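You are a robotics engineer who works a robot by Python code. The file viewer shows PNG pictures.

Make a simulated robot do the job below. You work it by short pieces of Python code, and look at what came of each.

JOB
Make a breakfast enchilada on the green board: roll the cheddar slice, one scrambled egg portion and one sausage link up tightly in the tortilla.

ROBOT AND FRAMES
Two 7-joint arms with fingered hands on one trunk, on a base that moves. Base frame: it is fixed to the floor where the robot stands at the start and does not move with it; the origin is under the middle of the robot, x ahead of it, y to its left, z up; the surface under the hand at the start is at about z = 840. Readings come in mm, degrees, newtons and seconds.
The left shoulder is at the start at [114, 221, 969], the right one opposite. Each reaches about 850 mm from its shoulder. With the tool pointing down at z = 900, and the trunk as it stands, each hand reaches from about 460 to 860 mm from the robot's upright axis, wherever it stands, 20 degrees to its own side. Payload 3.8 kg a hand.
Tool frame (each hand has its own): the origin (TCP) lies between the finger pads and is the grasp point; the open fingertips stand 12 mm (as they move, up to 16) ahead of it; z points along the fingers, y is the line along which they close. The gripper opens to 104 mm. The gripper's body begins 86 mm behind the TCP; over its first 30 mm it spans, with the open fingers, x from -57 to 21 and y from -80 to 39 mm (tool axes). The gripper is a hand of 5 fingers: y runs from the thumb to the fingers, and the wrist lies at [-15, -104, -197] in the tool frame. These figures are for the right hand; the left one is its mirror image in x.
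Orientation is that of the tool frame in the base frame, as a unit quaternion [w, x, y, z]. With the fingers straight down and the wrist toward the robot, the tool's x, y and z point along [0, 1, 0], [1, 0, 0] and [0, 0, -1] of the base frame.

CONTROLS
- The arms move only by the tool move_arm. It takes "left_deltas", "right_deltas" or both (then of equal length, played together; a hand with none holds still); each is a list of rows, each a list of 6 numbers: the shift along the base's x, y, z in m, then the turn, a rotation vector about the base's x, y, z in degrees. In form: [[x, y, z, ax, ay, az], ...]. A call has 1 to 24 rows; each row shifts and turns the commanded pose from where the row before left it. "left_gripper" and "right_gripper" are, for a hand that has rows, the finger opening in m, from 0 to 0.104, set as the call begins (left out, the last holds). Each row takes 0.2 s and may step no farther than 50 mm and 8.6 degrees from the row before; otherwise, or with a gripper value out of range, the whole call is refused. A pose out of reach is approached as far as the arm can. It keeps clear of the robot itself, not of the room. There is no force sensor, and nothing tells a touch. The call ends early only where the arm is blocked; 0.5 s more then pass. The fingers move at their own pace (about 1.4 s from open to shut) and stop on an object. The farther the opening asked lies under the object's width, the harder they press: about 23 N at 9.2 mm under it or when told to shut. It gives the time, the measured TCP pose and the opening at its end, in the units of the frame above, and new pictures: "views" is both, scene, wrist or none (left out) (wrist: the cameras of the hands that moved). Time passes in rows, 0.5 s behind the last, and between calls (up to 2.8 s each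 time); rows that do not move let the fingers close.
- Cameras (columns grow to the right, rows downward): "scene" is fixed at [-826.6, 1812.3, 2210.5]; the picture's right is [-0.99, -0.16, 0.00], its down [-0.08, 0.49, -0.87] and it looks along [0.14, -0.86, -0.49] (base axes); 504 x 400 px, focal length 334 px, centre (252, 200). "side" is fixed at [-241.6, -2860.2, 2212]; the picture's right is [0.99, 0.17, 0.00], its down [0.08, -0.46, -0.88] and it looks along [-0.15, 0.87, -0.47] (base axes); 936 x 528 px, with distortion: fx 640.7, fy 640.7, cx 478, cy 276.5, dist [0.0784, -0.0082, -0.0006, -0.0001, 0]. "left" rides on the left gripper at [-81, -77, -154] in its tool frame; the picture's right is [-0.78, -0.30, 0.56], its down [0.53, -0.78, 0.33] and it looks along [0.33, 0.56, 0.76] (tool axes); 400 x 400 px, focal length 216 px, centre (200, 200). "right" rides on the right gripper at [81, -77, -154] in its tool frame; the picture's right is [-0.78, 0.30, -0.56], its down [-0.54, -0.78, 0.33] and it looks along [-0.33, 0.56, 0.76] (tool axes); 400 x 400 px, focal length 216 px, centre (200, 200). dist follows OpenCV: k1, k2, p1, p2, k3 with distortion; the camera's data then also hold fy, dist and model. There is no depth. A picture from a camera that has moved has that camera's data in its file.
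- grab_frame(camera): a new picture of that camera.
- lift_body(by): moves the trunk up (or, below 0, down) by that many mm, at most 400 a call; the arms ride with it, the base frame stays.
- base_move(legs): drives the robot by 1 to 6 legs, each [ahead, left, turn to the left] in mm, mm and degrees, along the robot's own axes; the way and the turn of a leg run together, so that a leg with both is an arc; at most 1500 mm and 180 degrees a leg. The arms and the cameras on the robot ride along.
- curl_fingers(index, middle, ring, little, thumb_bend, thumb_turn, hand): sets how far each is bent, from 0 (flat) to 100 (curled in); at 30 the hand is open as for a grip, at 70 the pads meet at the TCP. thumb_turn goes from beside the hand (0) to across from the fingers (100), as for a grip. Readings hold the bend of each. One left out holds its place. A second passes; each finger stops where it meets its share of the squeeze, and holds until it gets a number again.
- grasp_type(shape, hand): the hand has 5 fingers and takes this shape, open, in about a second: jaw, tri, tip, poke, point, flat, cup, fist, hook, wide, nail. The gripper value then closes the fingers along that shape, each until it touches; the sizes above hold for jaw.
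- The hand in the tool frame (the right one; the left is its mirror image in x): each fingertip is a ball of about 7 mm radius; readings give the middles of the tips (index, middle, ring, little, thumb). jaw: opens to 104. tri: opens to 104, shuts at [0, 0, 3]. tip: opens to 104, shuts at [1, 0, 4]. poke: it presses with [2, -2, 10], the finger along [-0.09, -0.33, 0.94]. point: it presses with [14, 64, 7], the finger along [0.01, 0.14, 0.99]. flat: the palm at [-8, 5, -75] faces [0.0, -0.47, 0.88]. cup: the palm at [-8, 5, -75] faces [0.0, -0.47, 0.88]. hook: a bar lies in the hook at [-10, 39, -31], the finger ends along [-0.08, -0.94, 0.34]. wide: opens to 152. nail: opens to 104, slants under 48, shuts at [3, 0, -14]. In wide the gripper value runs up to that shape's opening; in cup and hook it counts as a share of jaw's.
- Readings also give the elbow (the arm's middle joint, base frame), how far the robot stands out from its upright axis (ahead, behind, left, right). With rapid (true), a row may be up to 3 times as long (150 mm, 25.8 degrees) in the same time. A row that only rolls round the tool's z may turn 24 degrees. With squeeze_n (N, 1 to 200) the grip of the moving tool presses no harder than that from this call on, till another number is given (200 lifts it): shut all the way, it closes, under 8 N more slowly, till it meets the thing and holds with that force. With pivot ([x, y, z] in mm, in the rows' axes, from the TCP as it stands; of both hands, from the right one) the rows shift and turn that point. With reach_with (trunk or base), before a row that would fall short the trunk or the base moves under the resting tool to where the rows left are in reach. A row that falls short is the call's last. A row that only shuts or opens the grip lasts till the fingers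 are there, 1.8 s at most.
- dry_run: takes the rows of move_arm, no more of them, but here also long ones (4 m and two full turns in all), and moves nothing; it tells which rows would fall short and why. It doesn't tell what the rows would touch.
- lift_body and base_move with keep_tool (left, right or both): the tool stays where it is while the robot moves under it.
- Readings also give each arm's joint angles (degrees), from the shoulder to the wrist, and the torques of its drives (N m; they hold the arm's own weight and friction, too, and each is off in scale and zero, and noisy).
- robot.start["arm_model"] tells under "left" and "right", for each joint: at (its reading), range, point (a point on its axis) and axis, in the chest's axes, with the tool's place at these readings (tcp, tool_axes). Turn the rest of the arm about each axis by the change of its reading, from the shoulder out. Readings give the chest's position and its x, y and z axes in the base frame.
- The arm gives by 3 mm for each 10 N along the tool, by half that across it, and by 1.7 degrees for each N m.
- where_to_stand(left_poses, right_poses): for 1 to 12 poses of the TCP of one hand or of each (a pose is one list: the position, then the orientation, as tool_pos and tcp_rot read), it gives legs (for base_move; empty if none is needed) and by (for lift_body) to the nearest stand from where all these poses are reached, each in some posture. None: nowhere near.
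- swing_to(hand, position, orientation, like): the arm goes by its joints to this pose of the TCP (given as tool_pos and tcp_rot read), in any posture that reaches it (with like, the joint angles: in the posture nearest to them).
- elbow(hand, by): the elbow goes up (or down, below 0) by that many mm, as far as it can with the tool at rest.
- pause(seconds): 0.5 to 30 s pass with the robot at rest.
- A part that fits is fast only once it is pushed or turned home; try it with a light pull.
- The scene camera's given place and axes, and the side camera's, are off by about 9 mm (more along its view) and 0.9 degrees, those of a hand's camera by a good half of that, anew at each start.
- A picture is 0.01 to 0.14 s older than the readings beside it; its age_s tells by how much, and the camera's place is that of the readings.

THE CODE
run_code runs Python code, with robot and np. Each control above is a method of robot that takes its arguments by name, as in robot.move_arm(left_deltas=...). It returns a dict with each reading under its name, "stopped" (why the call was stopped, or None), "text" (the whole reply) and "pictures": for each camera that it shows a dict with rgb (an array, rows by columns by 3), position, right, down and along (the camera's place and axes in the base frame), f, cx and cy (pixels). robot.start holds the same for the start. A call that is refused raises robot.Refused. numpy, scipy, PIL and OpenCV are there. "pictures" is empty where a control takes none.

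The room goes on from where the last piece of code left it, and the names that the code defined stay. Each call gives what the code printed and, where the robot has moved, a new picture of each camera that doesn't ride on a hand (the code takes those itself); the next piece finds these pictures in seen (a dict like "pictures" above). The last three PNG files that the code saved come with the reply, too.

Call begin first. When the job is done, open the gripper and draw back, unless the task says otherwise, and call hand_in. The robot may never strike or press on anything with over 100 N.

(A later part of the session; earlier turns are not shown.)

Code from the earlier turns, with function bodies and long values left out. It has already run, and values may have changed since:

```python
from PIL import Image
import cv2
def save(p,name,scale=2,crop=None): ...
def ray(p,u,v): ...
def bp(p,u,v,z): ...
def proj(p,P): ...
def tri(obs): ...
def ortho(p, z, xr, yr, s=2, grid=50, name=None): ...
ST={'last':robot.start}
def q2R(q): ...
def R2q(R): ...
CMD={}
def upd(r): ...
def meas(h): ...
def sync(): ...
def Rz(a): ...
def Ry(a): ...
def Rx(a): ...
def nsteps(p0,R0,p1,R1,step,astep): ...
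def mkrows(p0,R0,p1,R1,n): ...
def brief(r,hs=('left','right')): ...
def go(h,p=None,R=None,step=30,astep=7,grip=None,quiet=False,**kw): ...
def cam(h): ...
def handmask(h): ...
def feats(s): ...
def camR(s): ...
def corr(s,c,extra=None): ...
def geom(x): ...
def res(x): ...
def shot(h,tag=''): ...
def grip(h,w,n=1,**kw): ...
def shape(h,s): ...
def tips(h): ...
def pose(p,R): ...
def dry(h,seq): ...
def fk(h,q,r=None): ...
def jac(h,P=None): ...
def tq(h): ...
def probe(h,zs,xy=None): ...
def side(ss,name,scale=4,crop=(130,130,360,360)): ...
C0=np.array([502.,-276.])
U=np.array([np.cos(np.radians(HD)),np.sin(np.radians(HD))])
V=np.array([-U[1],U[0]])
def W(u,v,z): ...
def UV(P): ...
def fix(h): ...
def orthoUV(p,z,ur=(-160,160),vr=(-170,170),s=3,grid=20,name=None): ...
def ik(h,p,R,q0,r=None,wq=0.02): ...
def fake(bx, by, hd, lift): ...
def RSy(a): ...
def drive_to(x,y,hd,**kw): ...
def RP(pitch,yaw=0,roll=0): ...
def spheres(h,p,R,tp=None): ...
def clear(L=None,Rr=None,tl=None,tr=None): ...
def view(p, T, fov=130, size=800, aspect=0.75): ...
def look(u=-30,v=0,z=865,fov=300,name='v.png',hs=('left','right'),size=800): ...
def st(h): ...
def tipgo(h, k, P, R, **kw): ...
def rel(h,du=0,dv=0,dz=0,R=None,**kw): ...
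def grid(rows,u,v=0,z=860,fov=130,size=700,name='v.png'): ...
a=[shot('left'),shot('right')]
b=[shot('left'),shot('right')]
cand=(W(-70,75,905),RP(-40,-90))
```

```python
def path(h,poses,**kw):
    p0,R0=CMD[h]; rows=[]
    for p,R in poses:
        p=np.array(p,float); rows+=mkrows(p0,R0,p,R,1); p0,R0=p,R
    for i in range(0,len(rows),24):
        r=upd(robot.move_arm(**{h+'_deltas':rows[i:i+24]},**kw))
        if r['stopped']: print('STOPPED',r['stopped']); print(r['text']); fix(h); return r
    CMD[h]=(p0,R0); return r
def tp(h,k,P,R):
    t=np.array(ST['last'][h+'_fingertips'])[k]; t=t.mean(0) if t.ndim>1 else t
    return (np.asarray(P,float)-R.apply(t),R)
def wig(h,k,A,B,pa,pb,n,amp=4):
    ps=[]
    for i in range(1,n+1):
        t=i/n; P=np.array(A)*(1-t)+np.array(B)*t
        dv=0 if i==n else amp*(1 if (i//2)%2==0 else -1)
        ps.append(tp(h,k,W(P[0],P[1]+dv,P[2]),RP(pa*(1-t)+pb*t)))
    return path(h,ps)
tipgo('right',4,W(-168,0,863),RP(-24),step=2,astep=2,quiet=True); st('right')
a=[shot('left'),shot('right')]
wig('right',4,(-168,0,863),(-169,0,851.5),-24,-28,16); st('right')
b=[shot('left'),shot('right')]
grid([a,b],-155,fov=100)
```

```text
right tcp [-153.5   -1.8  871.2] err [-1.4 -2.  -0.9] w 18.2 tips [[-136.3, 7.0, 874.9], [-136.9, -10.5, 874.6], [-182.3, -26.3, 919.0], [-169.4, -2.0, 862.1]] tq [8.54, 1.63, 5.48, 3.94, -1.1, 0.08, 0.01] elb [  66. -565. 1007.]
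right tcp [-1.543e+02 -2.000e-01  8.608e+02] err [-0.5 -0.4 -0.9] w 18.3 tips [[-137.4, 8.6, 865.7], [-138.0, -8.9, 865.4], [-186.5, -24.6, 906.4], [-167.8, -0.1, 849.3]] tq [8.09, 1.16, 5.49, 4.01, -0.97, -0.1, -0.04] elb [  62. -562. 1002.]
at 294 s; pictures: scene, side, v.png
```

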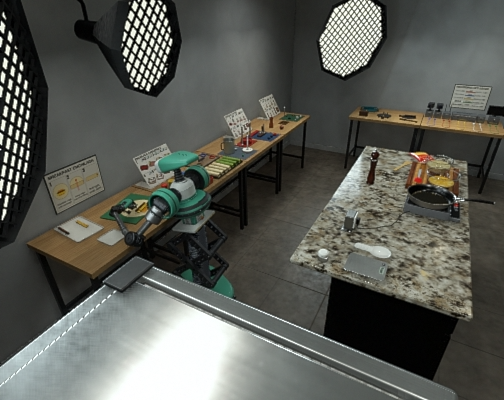

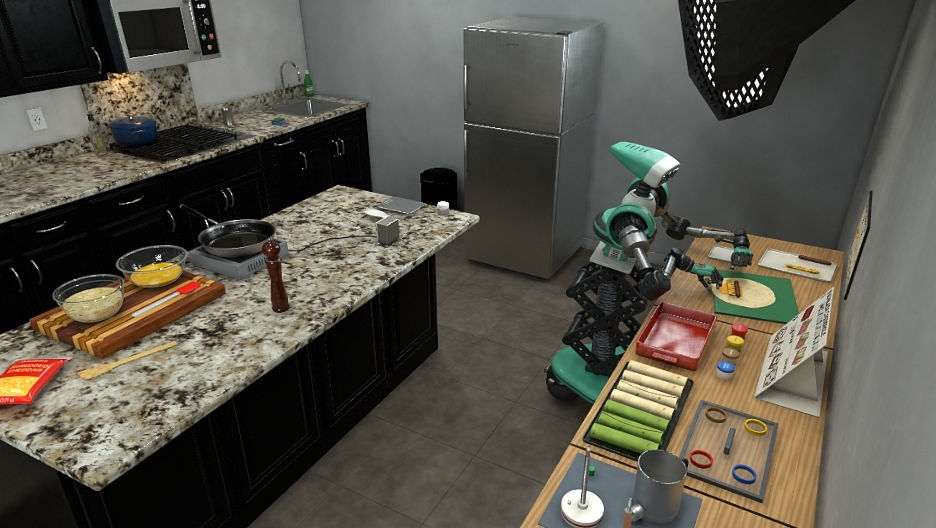

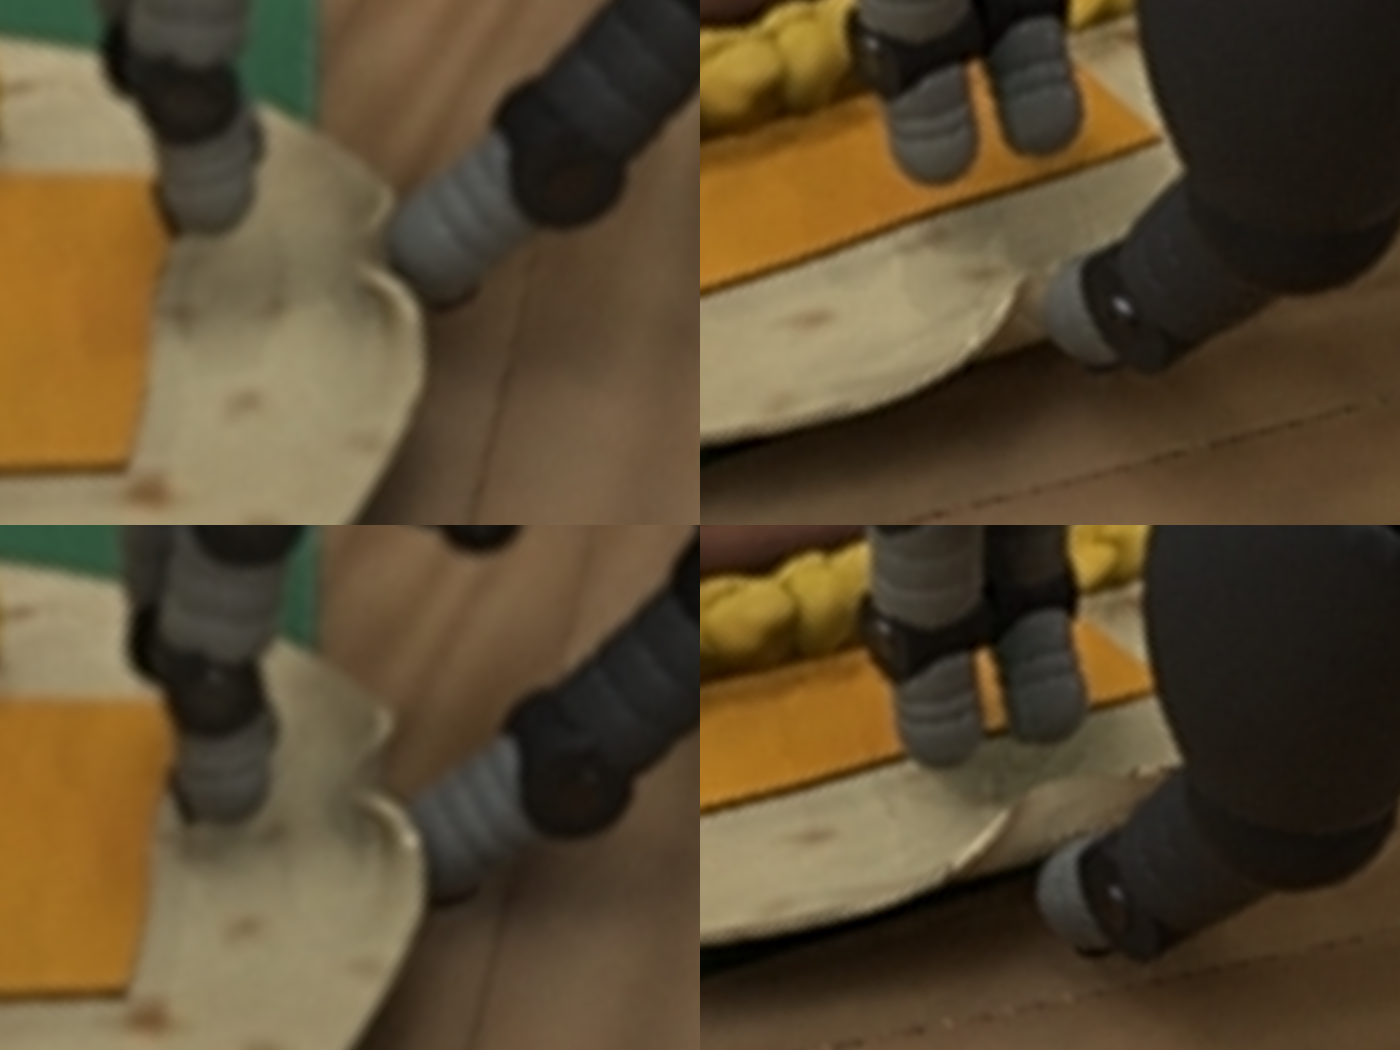

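```python
fix('right')
path('right',[tp('right',4,W(u,0,z),RP(-28)) for u,z in [(-167,850),(-166,851),(-165.5,853),(-165,855.5),(-164.5,858),(-164,860.5),(-163,863),(-162,865.5),(-161,868)]]); st('right')
a=[shot('left'),shot('right')]
wig('right',4,(-161,0,868),(-161,0,856),-28,-28,12,amp=3); st('right')
b=[shot('left'),shot('right')]
grid([a,b],-150,fov=110)
```

```text
right tcp [-145.7    2.4  879. ] err [ 1.8  2.4 -0.5] w 18.3 tips [[-128.8, 11.2, 883.9], [-129.4, -6.3, 883.7], [-177.8, -22.0, 924.6], [-159.6, 2.9, 868.1]] tq [9.13, 0.77, 5.77, 3.9, -1.01, 0.0, -0.03] elb [  68. -562. 1008.]
right tcp [-146.9    1.6  867.3] err [0.2 2.1 0.4] w 18.3 tips [[-130.0, 10.5, 872.2], [-130.6, -7.0, 872.0], [-179.1, -22.7, 912.9], [-160.8, 2.1, 856.4]] tq [8.56, 1.64, 6.04, 4.56, -1.01, -0.03, -0.04] elb [  67. -562. 1004.]
at 300 s; pictures: scene, side, v.png
```

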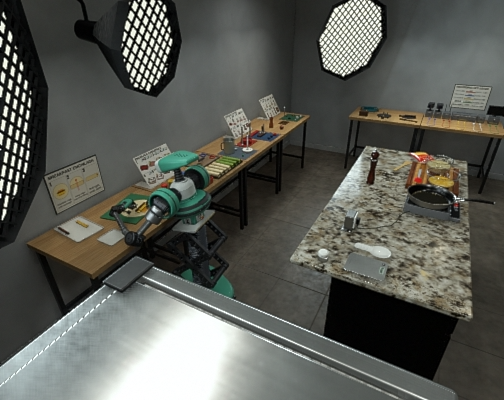

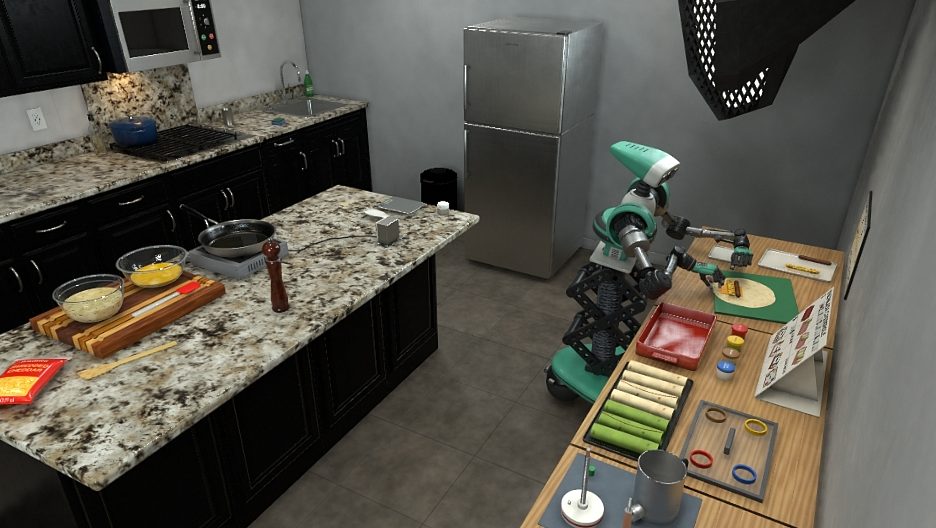

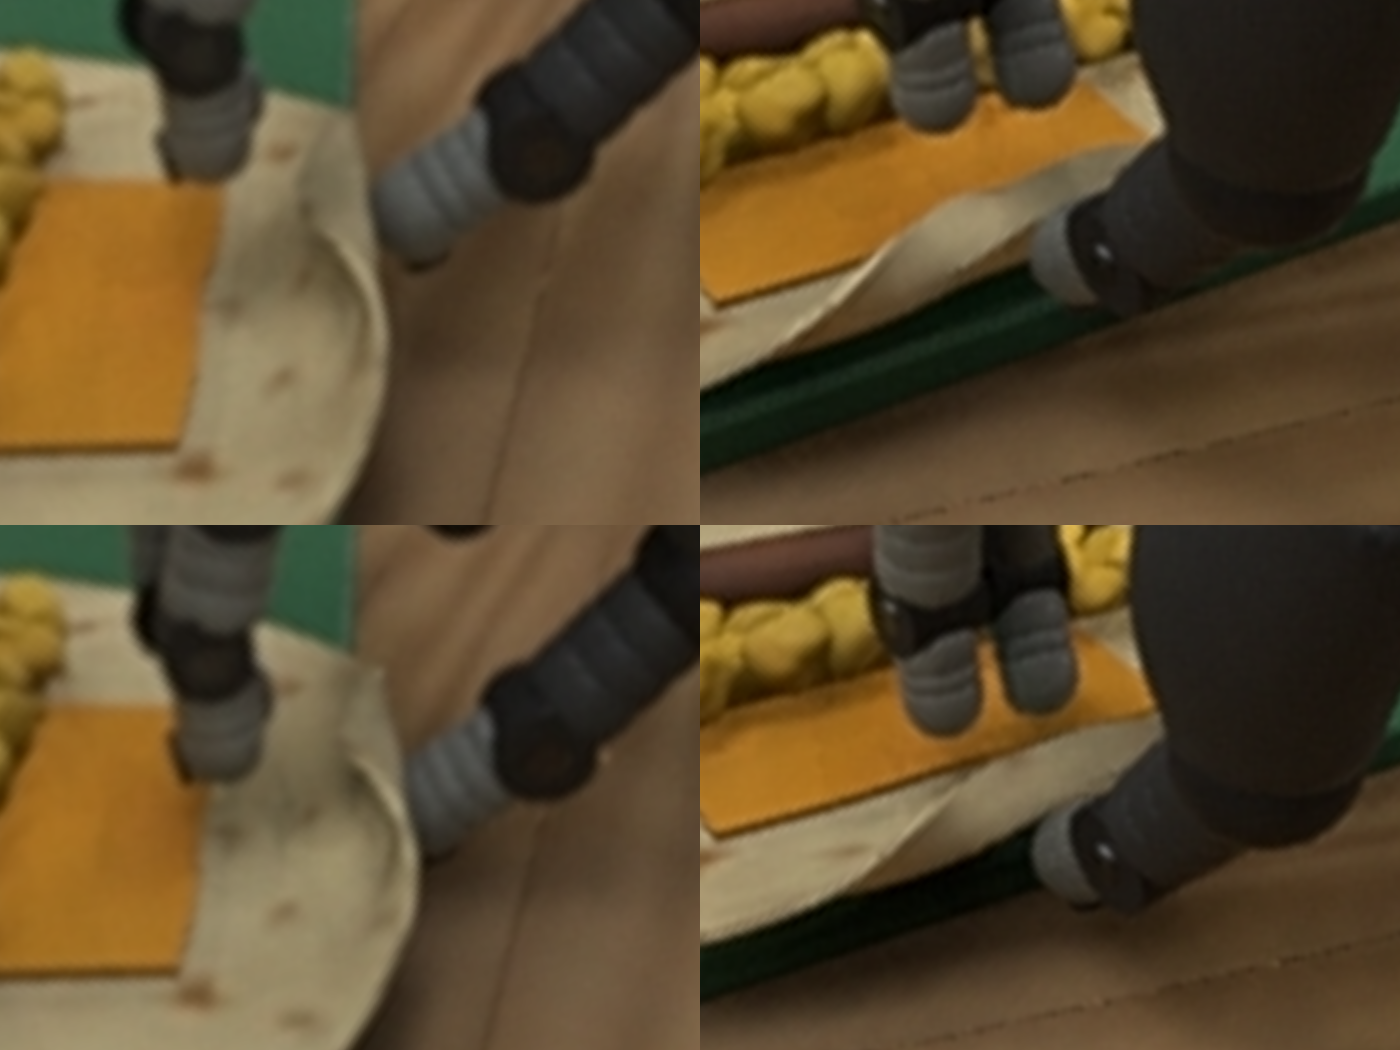

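```python
fix('right')
path('right',[tp('right',4,W(u,1,z),RP(p)) for u,z,p in [(-160.5,858,-28),(-160,861,-27),(-159,864,-26),(-157.5,867,-25),(-155.5,870,-24),(-153,873,-23)]]); st('right')
a=[shot('left'),shot('right')]
wig('right',4,(-153,1,873),(-152,1,862),-23,-20,12,amp=3); st('right')
b=[shot('left'),shot('right')]
grid([a,b],-145,z=865,fov=110)
```

```text
right tcp [-1.376e+02  2.000e-01  8.817e+02] err [ 0.6 -0.3 -1. ] w 18.3 tips [[-120.4, 9.2, 885.1], [-120.8, -8.3, 884.9], [-165.4, -24.5, 929.9], [-152.4, 0.7, 872.0]] tq [9.93, 1.6, 6.5, 3.63, -0.99, 0.1, -0.01] elb [  74. -563. 1018.]
right tcp [-135.    -1.9  869.9] err [ 1.7 -2.4 -1. ] w 18.3 tips [[-117.6, 7.0, 872.3], [-118.1, -10.5, 872.1], [-160.1, -26.5, 919.6], [-150.3, -1.4, 861.1]] tq [10.06, 1.04, 6.14, 3.43, -0.91, 0.04, -0.03] elb [  78. -559. 1017.]
at 304 s; pictures: scene, side, v.png
```

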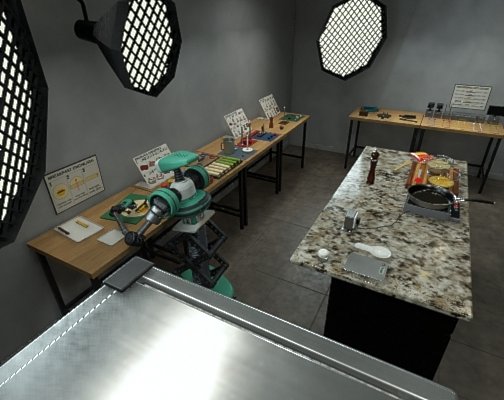

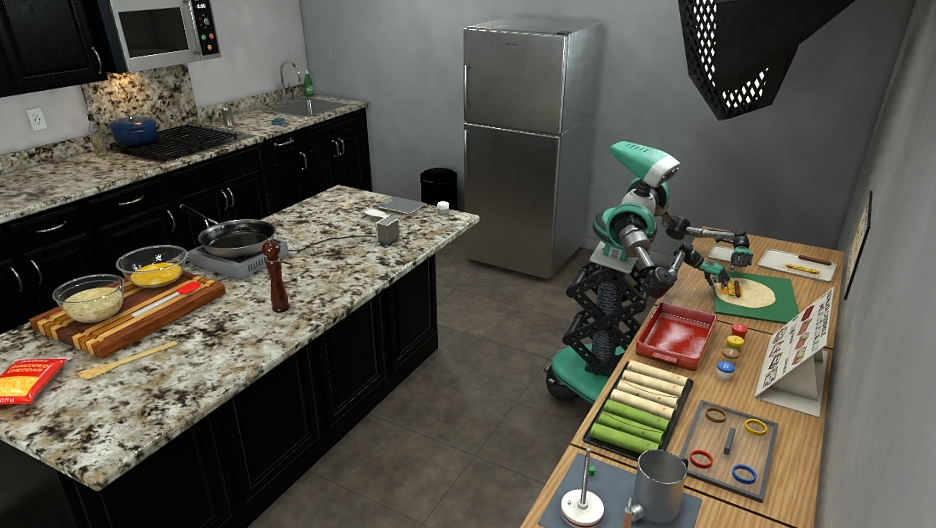

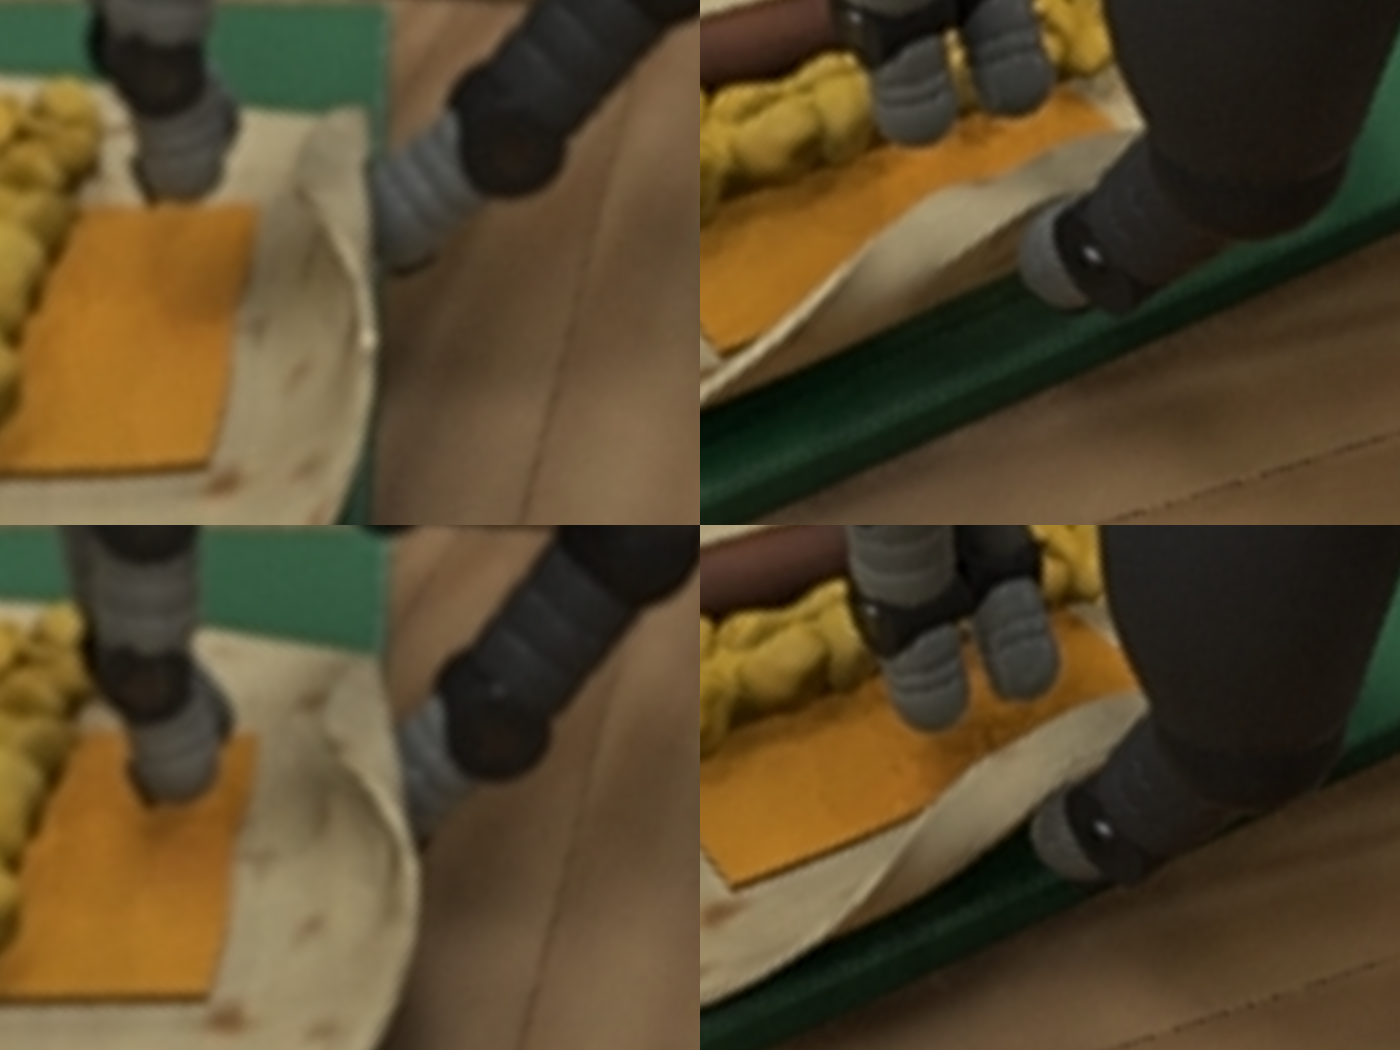

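```python
fix('right')
tipgo('right',4,W(-148.5,1,868),RP(-20),step=2,quiet=True); st('right')
rel('right',du=-4,dz=-1,step=1.5,grip=8,squeeze_n=4,quiet=True); st('right')
a=[shot('left'),shot('right')]
grip('right',0,n=5); st('right')
b=[shot('left'),shot('right')]
grid([a,b],-140,z=868,fov=110)
```

```text
right tcp [-133.6    1.2  877.5] err [-0.4  0.7  0.6] w 18.3 tips [[-116.3, 10.2, 880.1], [-116.8, -7.3, 879.8], [-159.2, -23.8, 926.8], [-148.9, 1.7, 868.6]] tq [9.75, 1.66, 6.36, 3.36, -0.92, 0.17, -0.05] elb [  79. -561. 1014.]
right tcp [-136.7    1.4  875.6] err [ 0.5  0.9 -0.3] w 7.7 tips [[-124.6, 10.0, 876.7], [-124.9, -7.5, 876.1], [-162.2, -23.6, 924.9], [-145.9, 1.1, 868.8]] tq [9.87, 1.84, 6.51, 3.88, -0.96, 0.03, 0.05] elb [  86. -562. 1016.]
right tcp [-136.5    1.2  875.7] err [ 0.7  0.7 -0.2] w 0.0 tips [[-131.7, 9.9, 873.5], [-131.0, -7.5, 872.3], [-164.2, -23.8, 929.9], [-143.2, 1.0, 868.9]] tq [9.7, 0.94, 6.23, 3.45, -1.0, 0.07, -0.03] elb [  83. -562. 1019.]
at 308 s; pictures: scene, side, v.png
```

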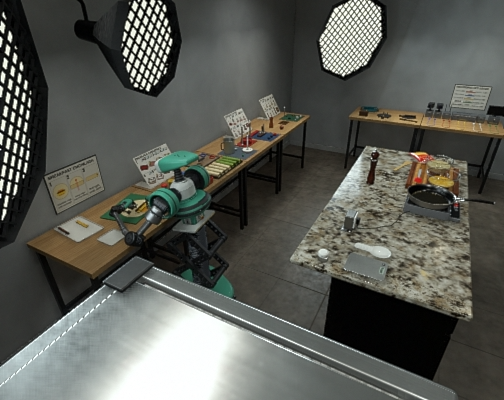

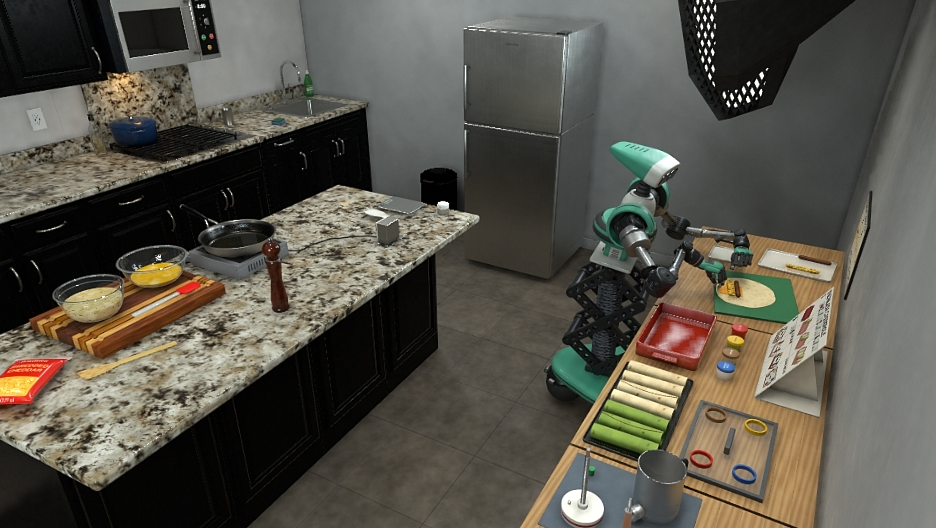

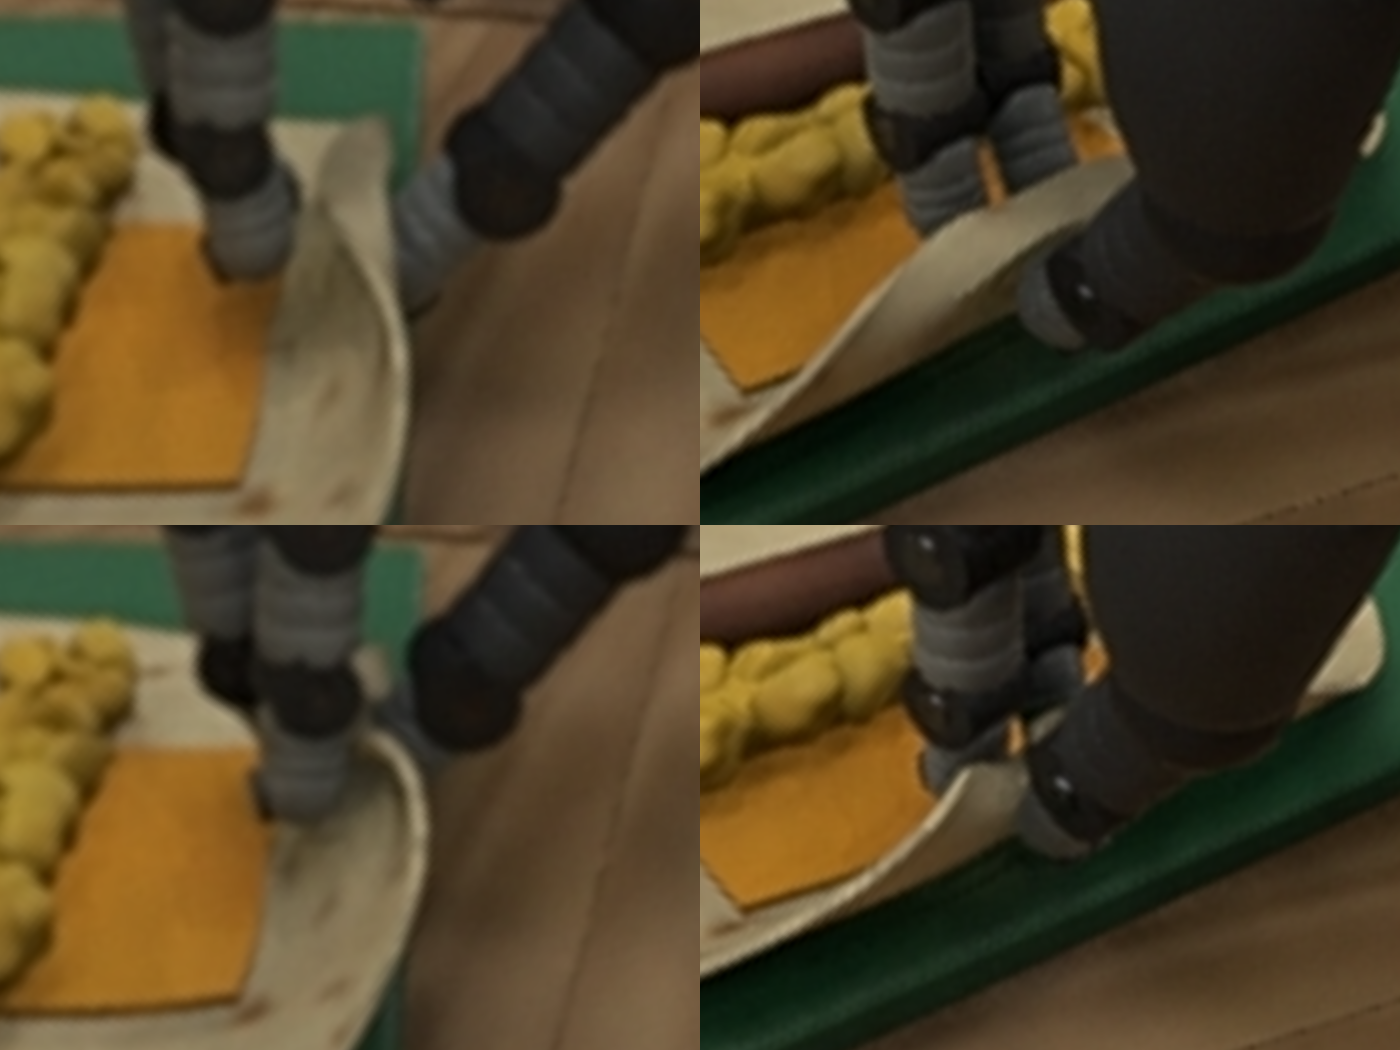

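```python
LOBS=(W(-10,135,900),RP(-40,-90))
print([clear(LOBS,(W(u,0,z),RP(p))) for u,z,p in [(-137,875,-20),(-105,902,5),(-70,888,35),(-60,875,55)]])
go('left',*LOBS,step=20)
fix('right')
def pin(u,z,p,v=1):
    R=RP(p); return (W(u,v,z)-R.apply([0,0,3.5]),R)
ps=[]
for a in np.linspace(27,80,12)[1:]:
    rr=np.interp(a,[27,80],[41.5,45]); ps.append(pin(-101-rr*np.cos(np.radians(a)),853+rr*np.sin(np.radians(a)),np.interp(a,[27,80],[-20,0])))
path('right',ps); st('right')
ss=look(u=-100,z=870,fov=170)
```

```text
[(131, 32, 4, 894, 857), (108, 32, 4, 894, 887), (90, 40, 56, 894, 872), (64, 28, 56, 894, 859)]
left pos [ 510.1 -143.2  899.1] err [ 1.6 -2.4 -0.9] aerr [-0.3 -0.1 -0.3] w 0.0 t 309.5 stop None
right tcp [-110.2    2.2  901.1] err [-1.4  1.2  0.3] w 0.0 tips [[-106.5, 10.9, 897.3], [-106.3, -6.5, 896.1], [-115.9, -22.3, 963.3], [-118.9, 2.0, 897.1]] tq [12.72, 0.13, 7.43, 1.85, -0.63, 0.14, -0.02] elb [ 125. -543. 1037.]
at 312 s; pictures: scene, side, v.png
```

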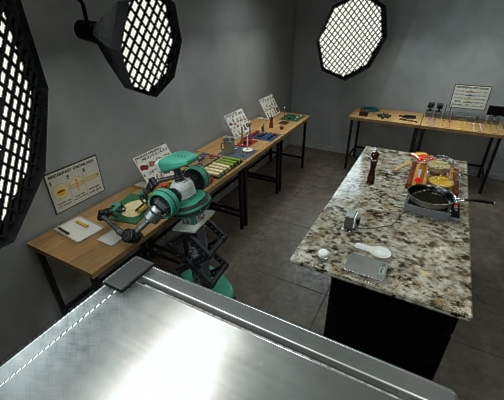

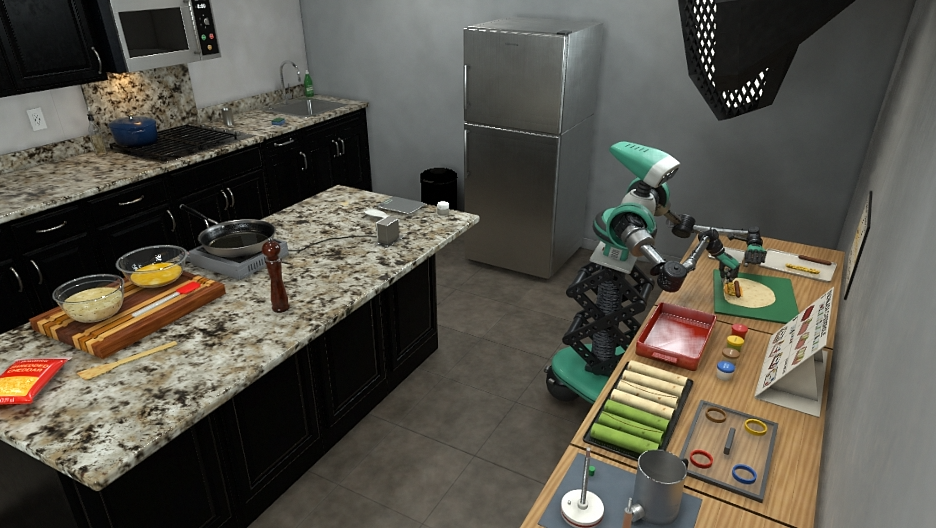

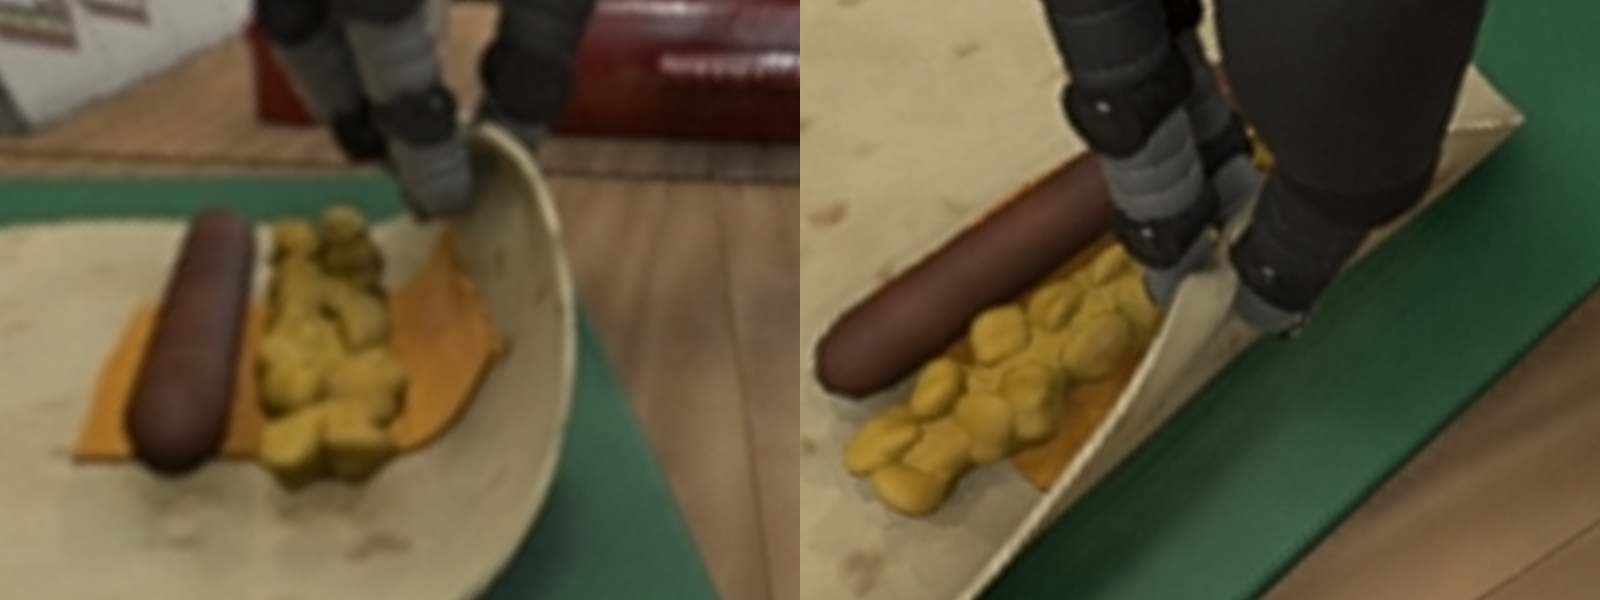

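```python
def lin(A,B,n): return [np.array(A,float)+(np.array(B,float)-np.array(A,float))*i/n for i in range(1,n+1)]
path('right',[pin(*x) for x in lin((-109,897.5,0),(-90,899,22),8)]); st('right')
a=[shot('left'),shot('right')]
path('right',[pin(*x) for x in lin((-90,899,22),(-76,894,38),8)]); st('right')
b=[shot('left'),shot('right')]
grid([a,b],-85,z=872,fov=170)
```

```text
right tcp [-90.    2.4 902.2] err [-1.3  1.4 -0. ] w 0.0 tips [[-88.0, 11.1, 897.3], [-89.4, -6.6, 896.8], [-72.1, -22.3, 962.0], [-99.5, 2.2, 901.8]] tq [14.89, -0.37, 7.57, 1.77, -0.25, 0.09, 0.01] elb [ 169. -510. 1049.]
right tcp [-76.1   1.7 896.6] err [-2.2  0.7 -0.2] w 0.0 tips [[-76.4, 10.5, 893.0], [-77.0, -7.3, 891.2], [-42.4, -22.7, 949.2], [-86.9, 0.7, 900.4]] tq [16.28, -0.19, 7.21, 2.38, 0.07, -0.12, -0.02] elb [ 199. -469. 1057.]
at 317 s; pictures: scene, side, v.png
```

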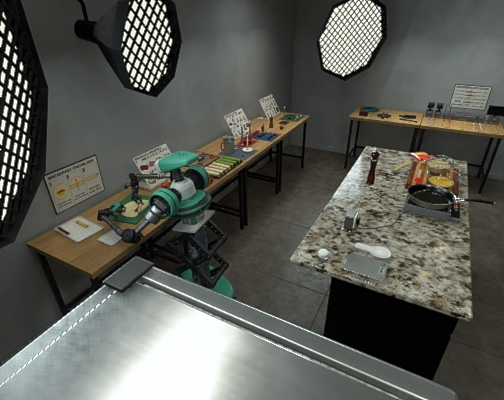

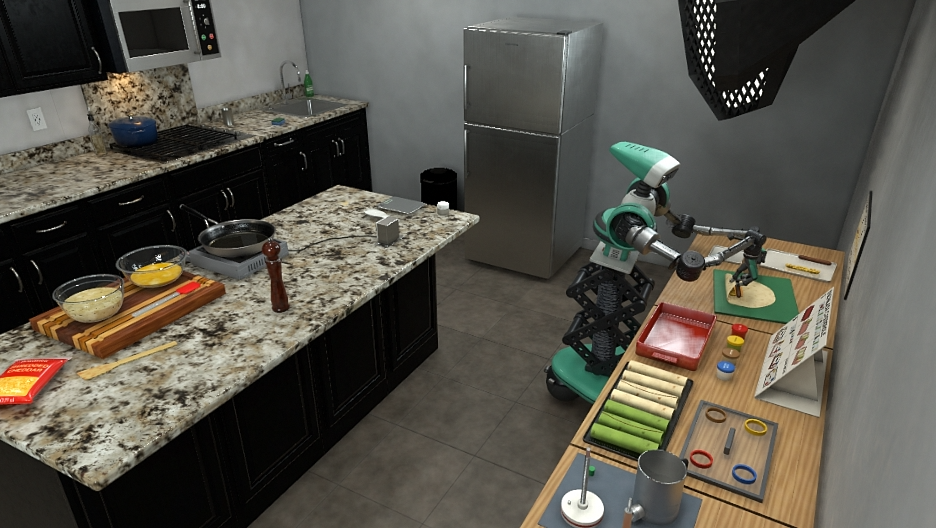

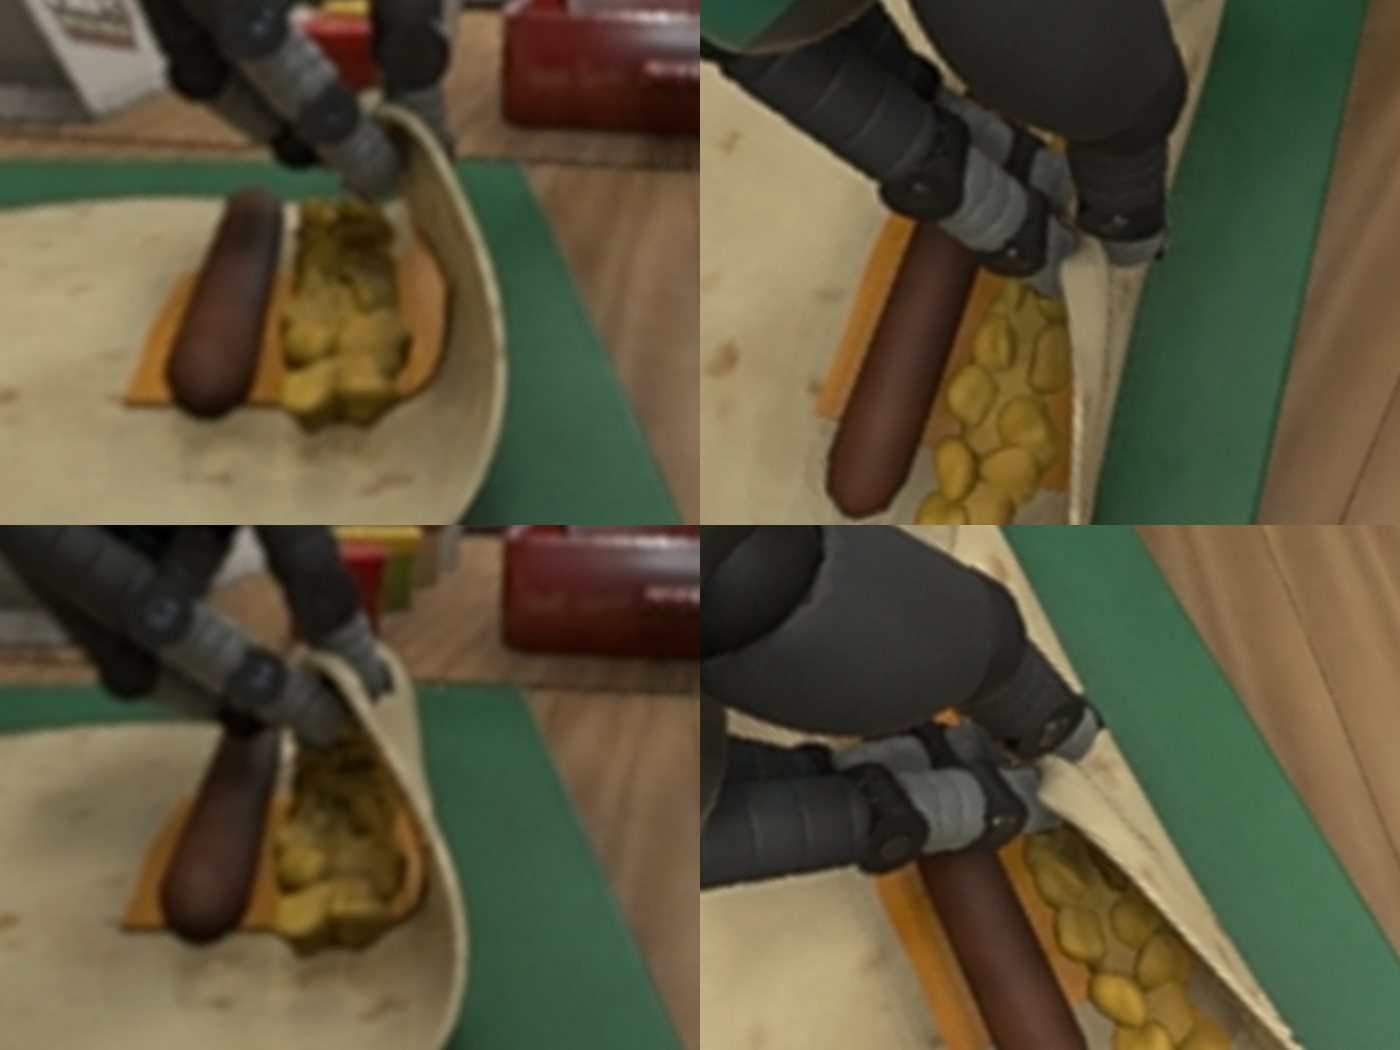

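```python
path('right',[pin(*x) for x in lin((-76,894,38),(-62,889,38),6)]); st('right')
a=[shot('left'),shot('right')]
path('right',[pin(*x) for x in lin((-62,889,38),(-50,885,38),6)]); st('right')
b=[shot('left'),shot('right')]
grid([a,b],-75,z=870,fov=170)
```

```text
right tcp [-6.310e+01  8.000e-01  8.904e+02] err [-3.2 -0.2 -1.4] w 0.0 tips [[-63.3, 9.6, 886.8], [-63.0, -7.9, 885.9], [-29.4, -23.8, 942.9], [-73.9, -0.2, 894.2]] tq [16.55, -0.8, 7.04, 2.2, -0.12, 0.13, -0.03] elb [ 206. -463. 1055.]
right tcp [-49.5   1.6 888.6] err [-1.6  0.6  0.8] w 0.0 tips [[-49.8, 10.4, 885.0], [-50.8, -7.7, 884.5], [-15.8, -22.7, 941.3], [-60.2, 0.7, 890.9]] tq [14.93, -0.55, 5.39, 1.86, -0.22, 0.08, -0.05] elb [ 213. -455. 1057.]
at 320 s; pictures: scene, side, v.png
```

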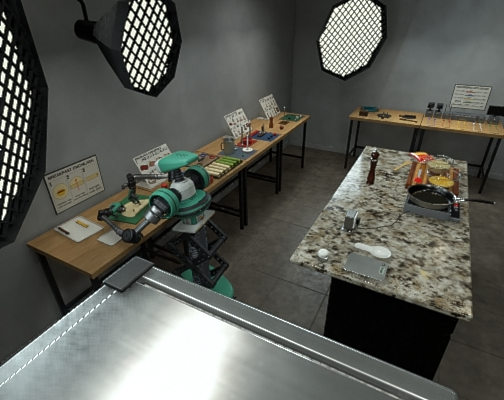

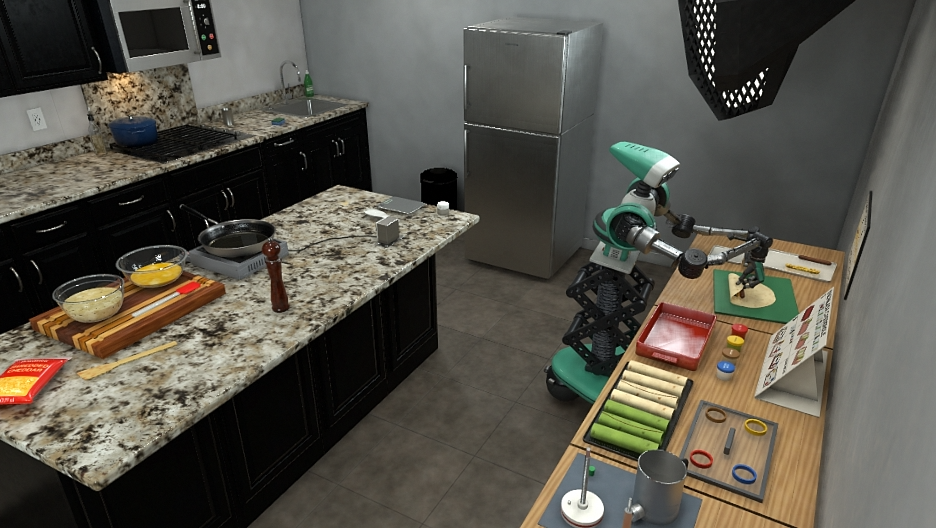

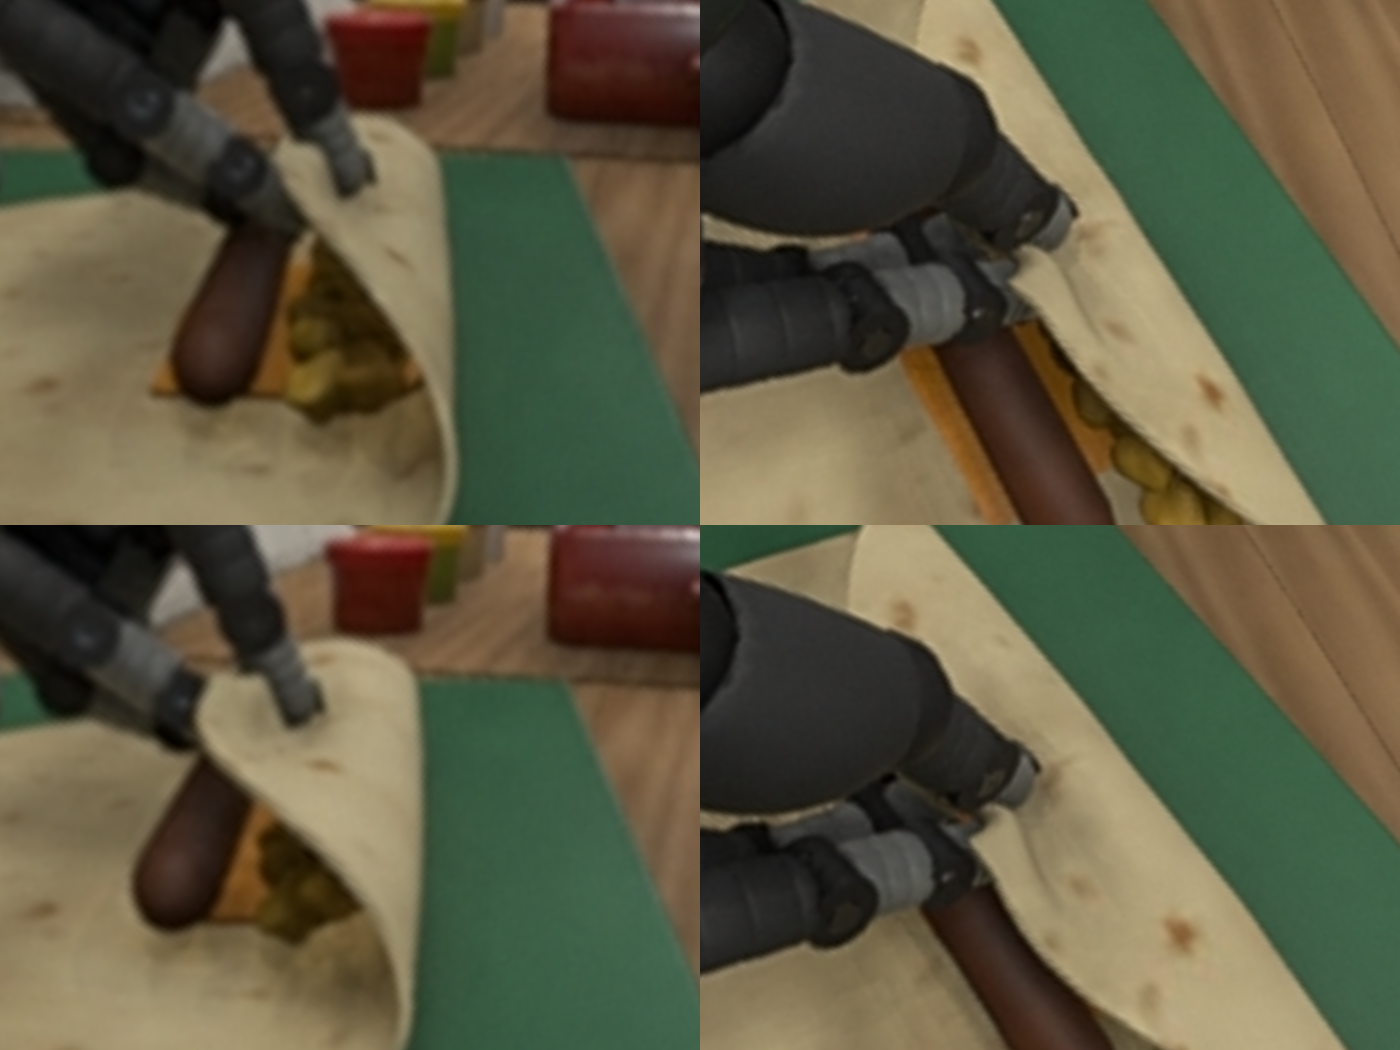

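```python
path('right',[pin(*x) for x in lin((-50,885,38),(-50,891,30),4)]); st('right')
def section(p,v,ur=(-130,10),zr=(840,910),s=8,name=None):
    # picture projected on the vertical plane v; +u to the left as seen from the left
    Wd=int((ur[1]-ur[0])*s);H=int((zr[1]-zr[0])*s)
    uu,zz=np.meshgrid(ur[1]-(np.arange(Wd)+.5)/s,zr[1]-(np.arange(H)+.5)/s)
    P=np.concatenate([C0+uu[...,None]*U+v*V,zz[...,None]],-1)
    uv=proj(p,P).astype(np.float32)-0.5
    im=cv2.remap(p['rgb'],uv[...,0],uv[...,1],cv2.INTER_CUBIC).copy(); ov=im.copy()
    for x in range(int(np.ceil(ur[0]/10)*10),int(ur[1])+1,10):
        c=int((ur[1]-x)*s);cv2.line(ov,(c,0),(c,H),(0,255,255),1)
        for q in(im,ov):cv2.putText(q,str(x),(c+2,12),0,0.45,(255,255,255),1)
    for z in range(int(np.ceil(zr[0]/10)*10),int(zr[1])+1,10):
        r=int((zr[1]-z)*s);cv2.line(ov,(0,r),(Wd,r),(0,255,255),1)
        for q in(im,ov):cv2.putText(q,str(z),(2,r-2),0,0.45,(255,255,255),1)
    im=cv2.addWeighted(im,0.8,ov,0.2,0)
    if name: Image.fromarray(im).save(name)
    return im
ss=look(u=-60,z=870,fov=260); print(UV(ss[0]['position']))
section(ss[0],62,name='o.png');
```

```text
right tcp [-50.4   2.9 895.2] err [-2.2  1.9  1.2] w 0.0 tips [[-50.2, 11.7, 891.6], [-49.6, -6.2, 890.5], [-24.3, -21.6, 951.9], [-61.3, 1.4, 896.2]] tq [16.84, -0.76, 7.88, 2.21, -0.05, 0.09, -0.03] elb [ 196. -473. 1056.]
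[-91.6907928  287.94913171 964.81035591]
at 321 s; pictures: scene, side, v.png, o.png
```

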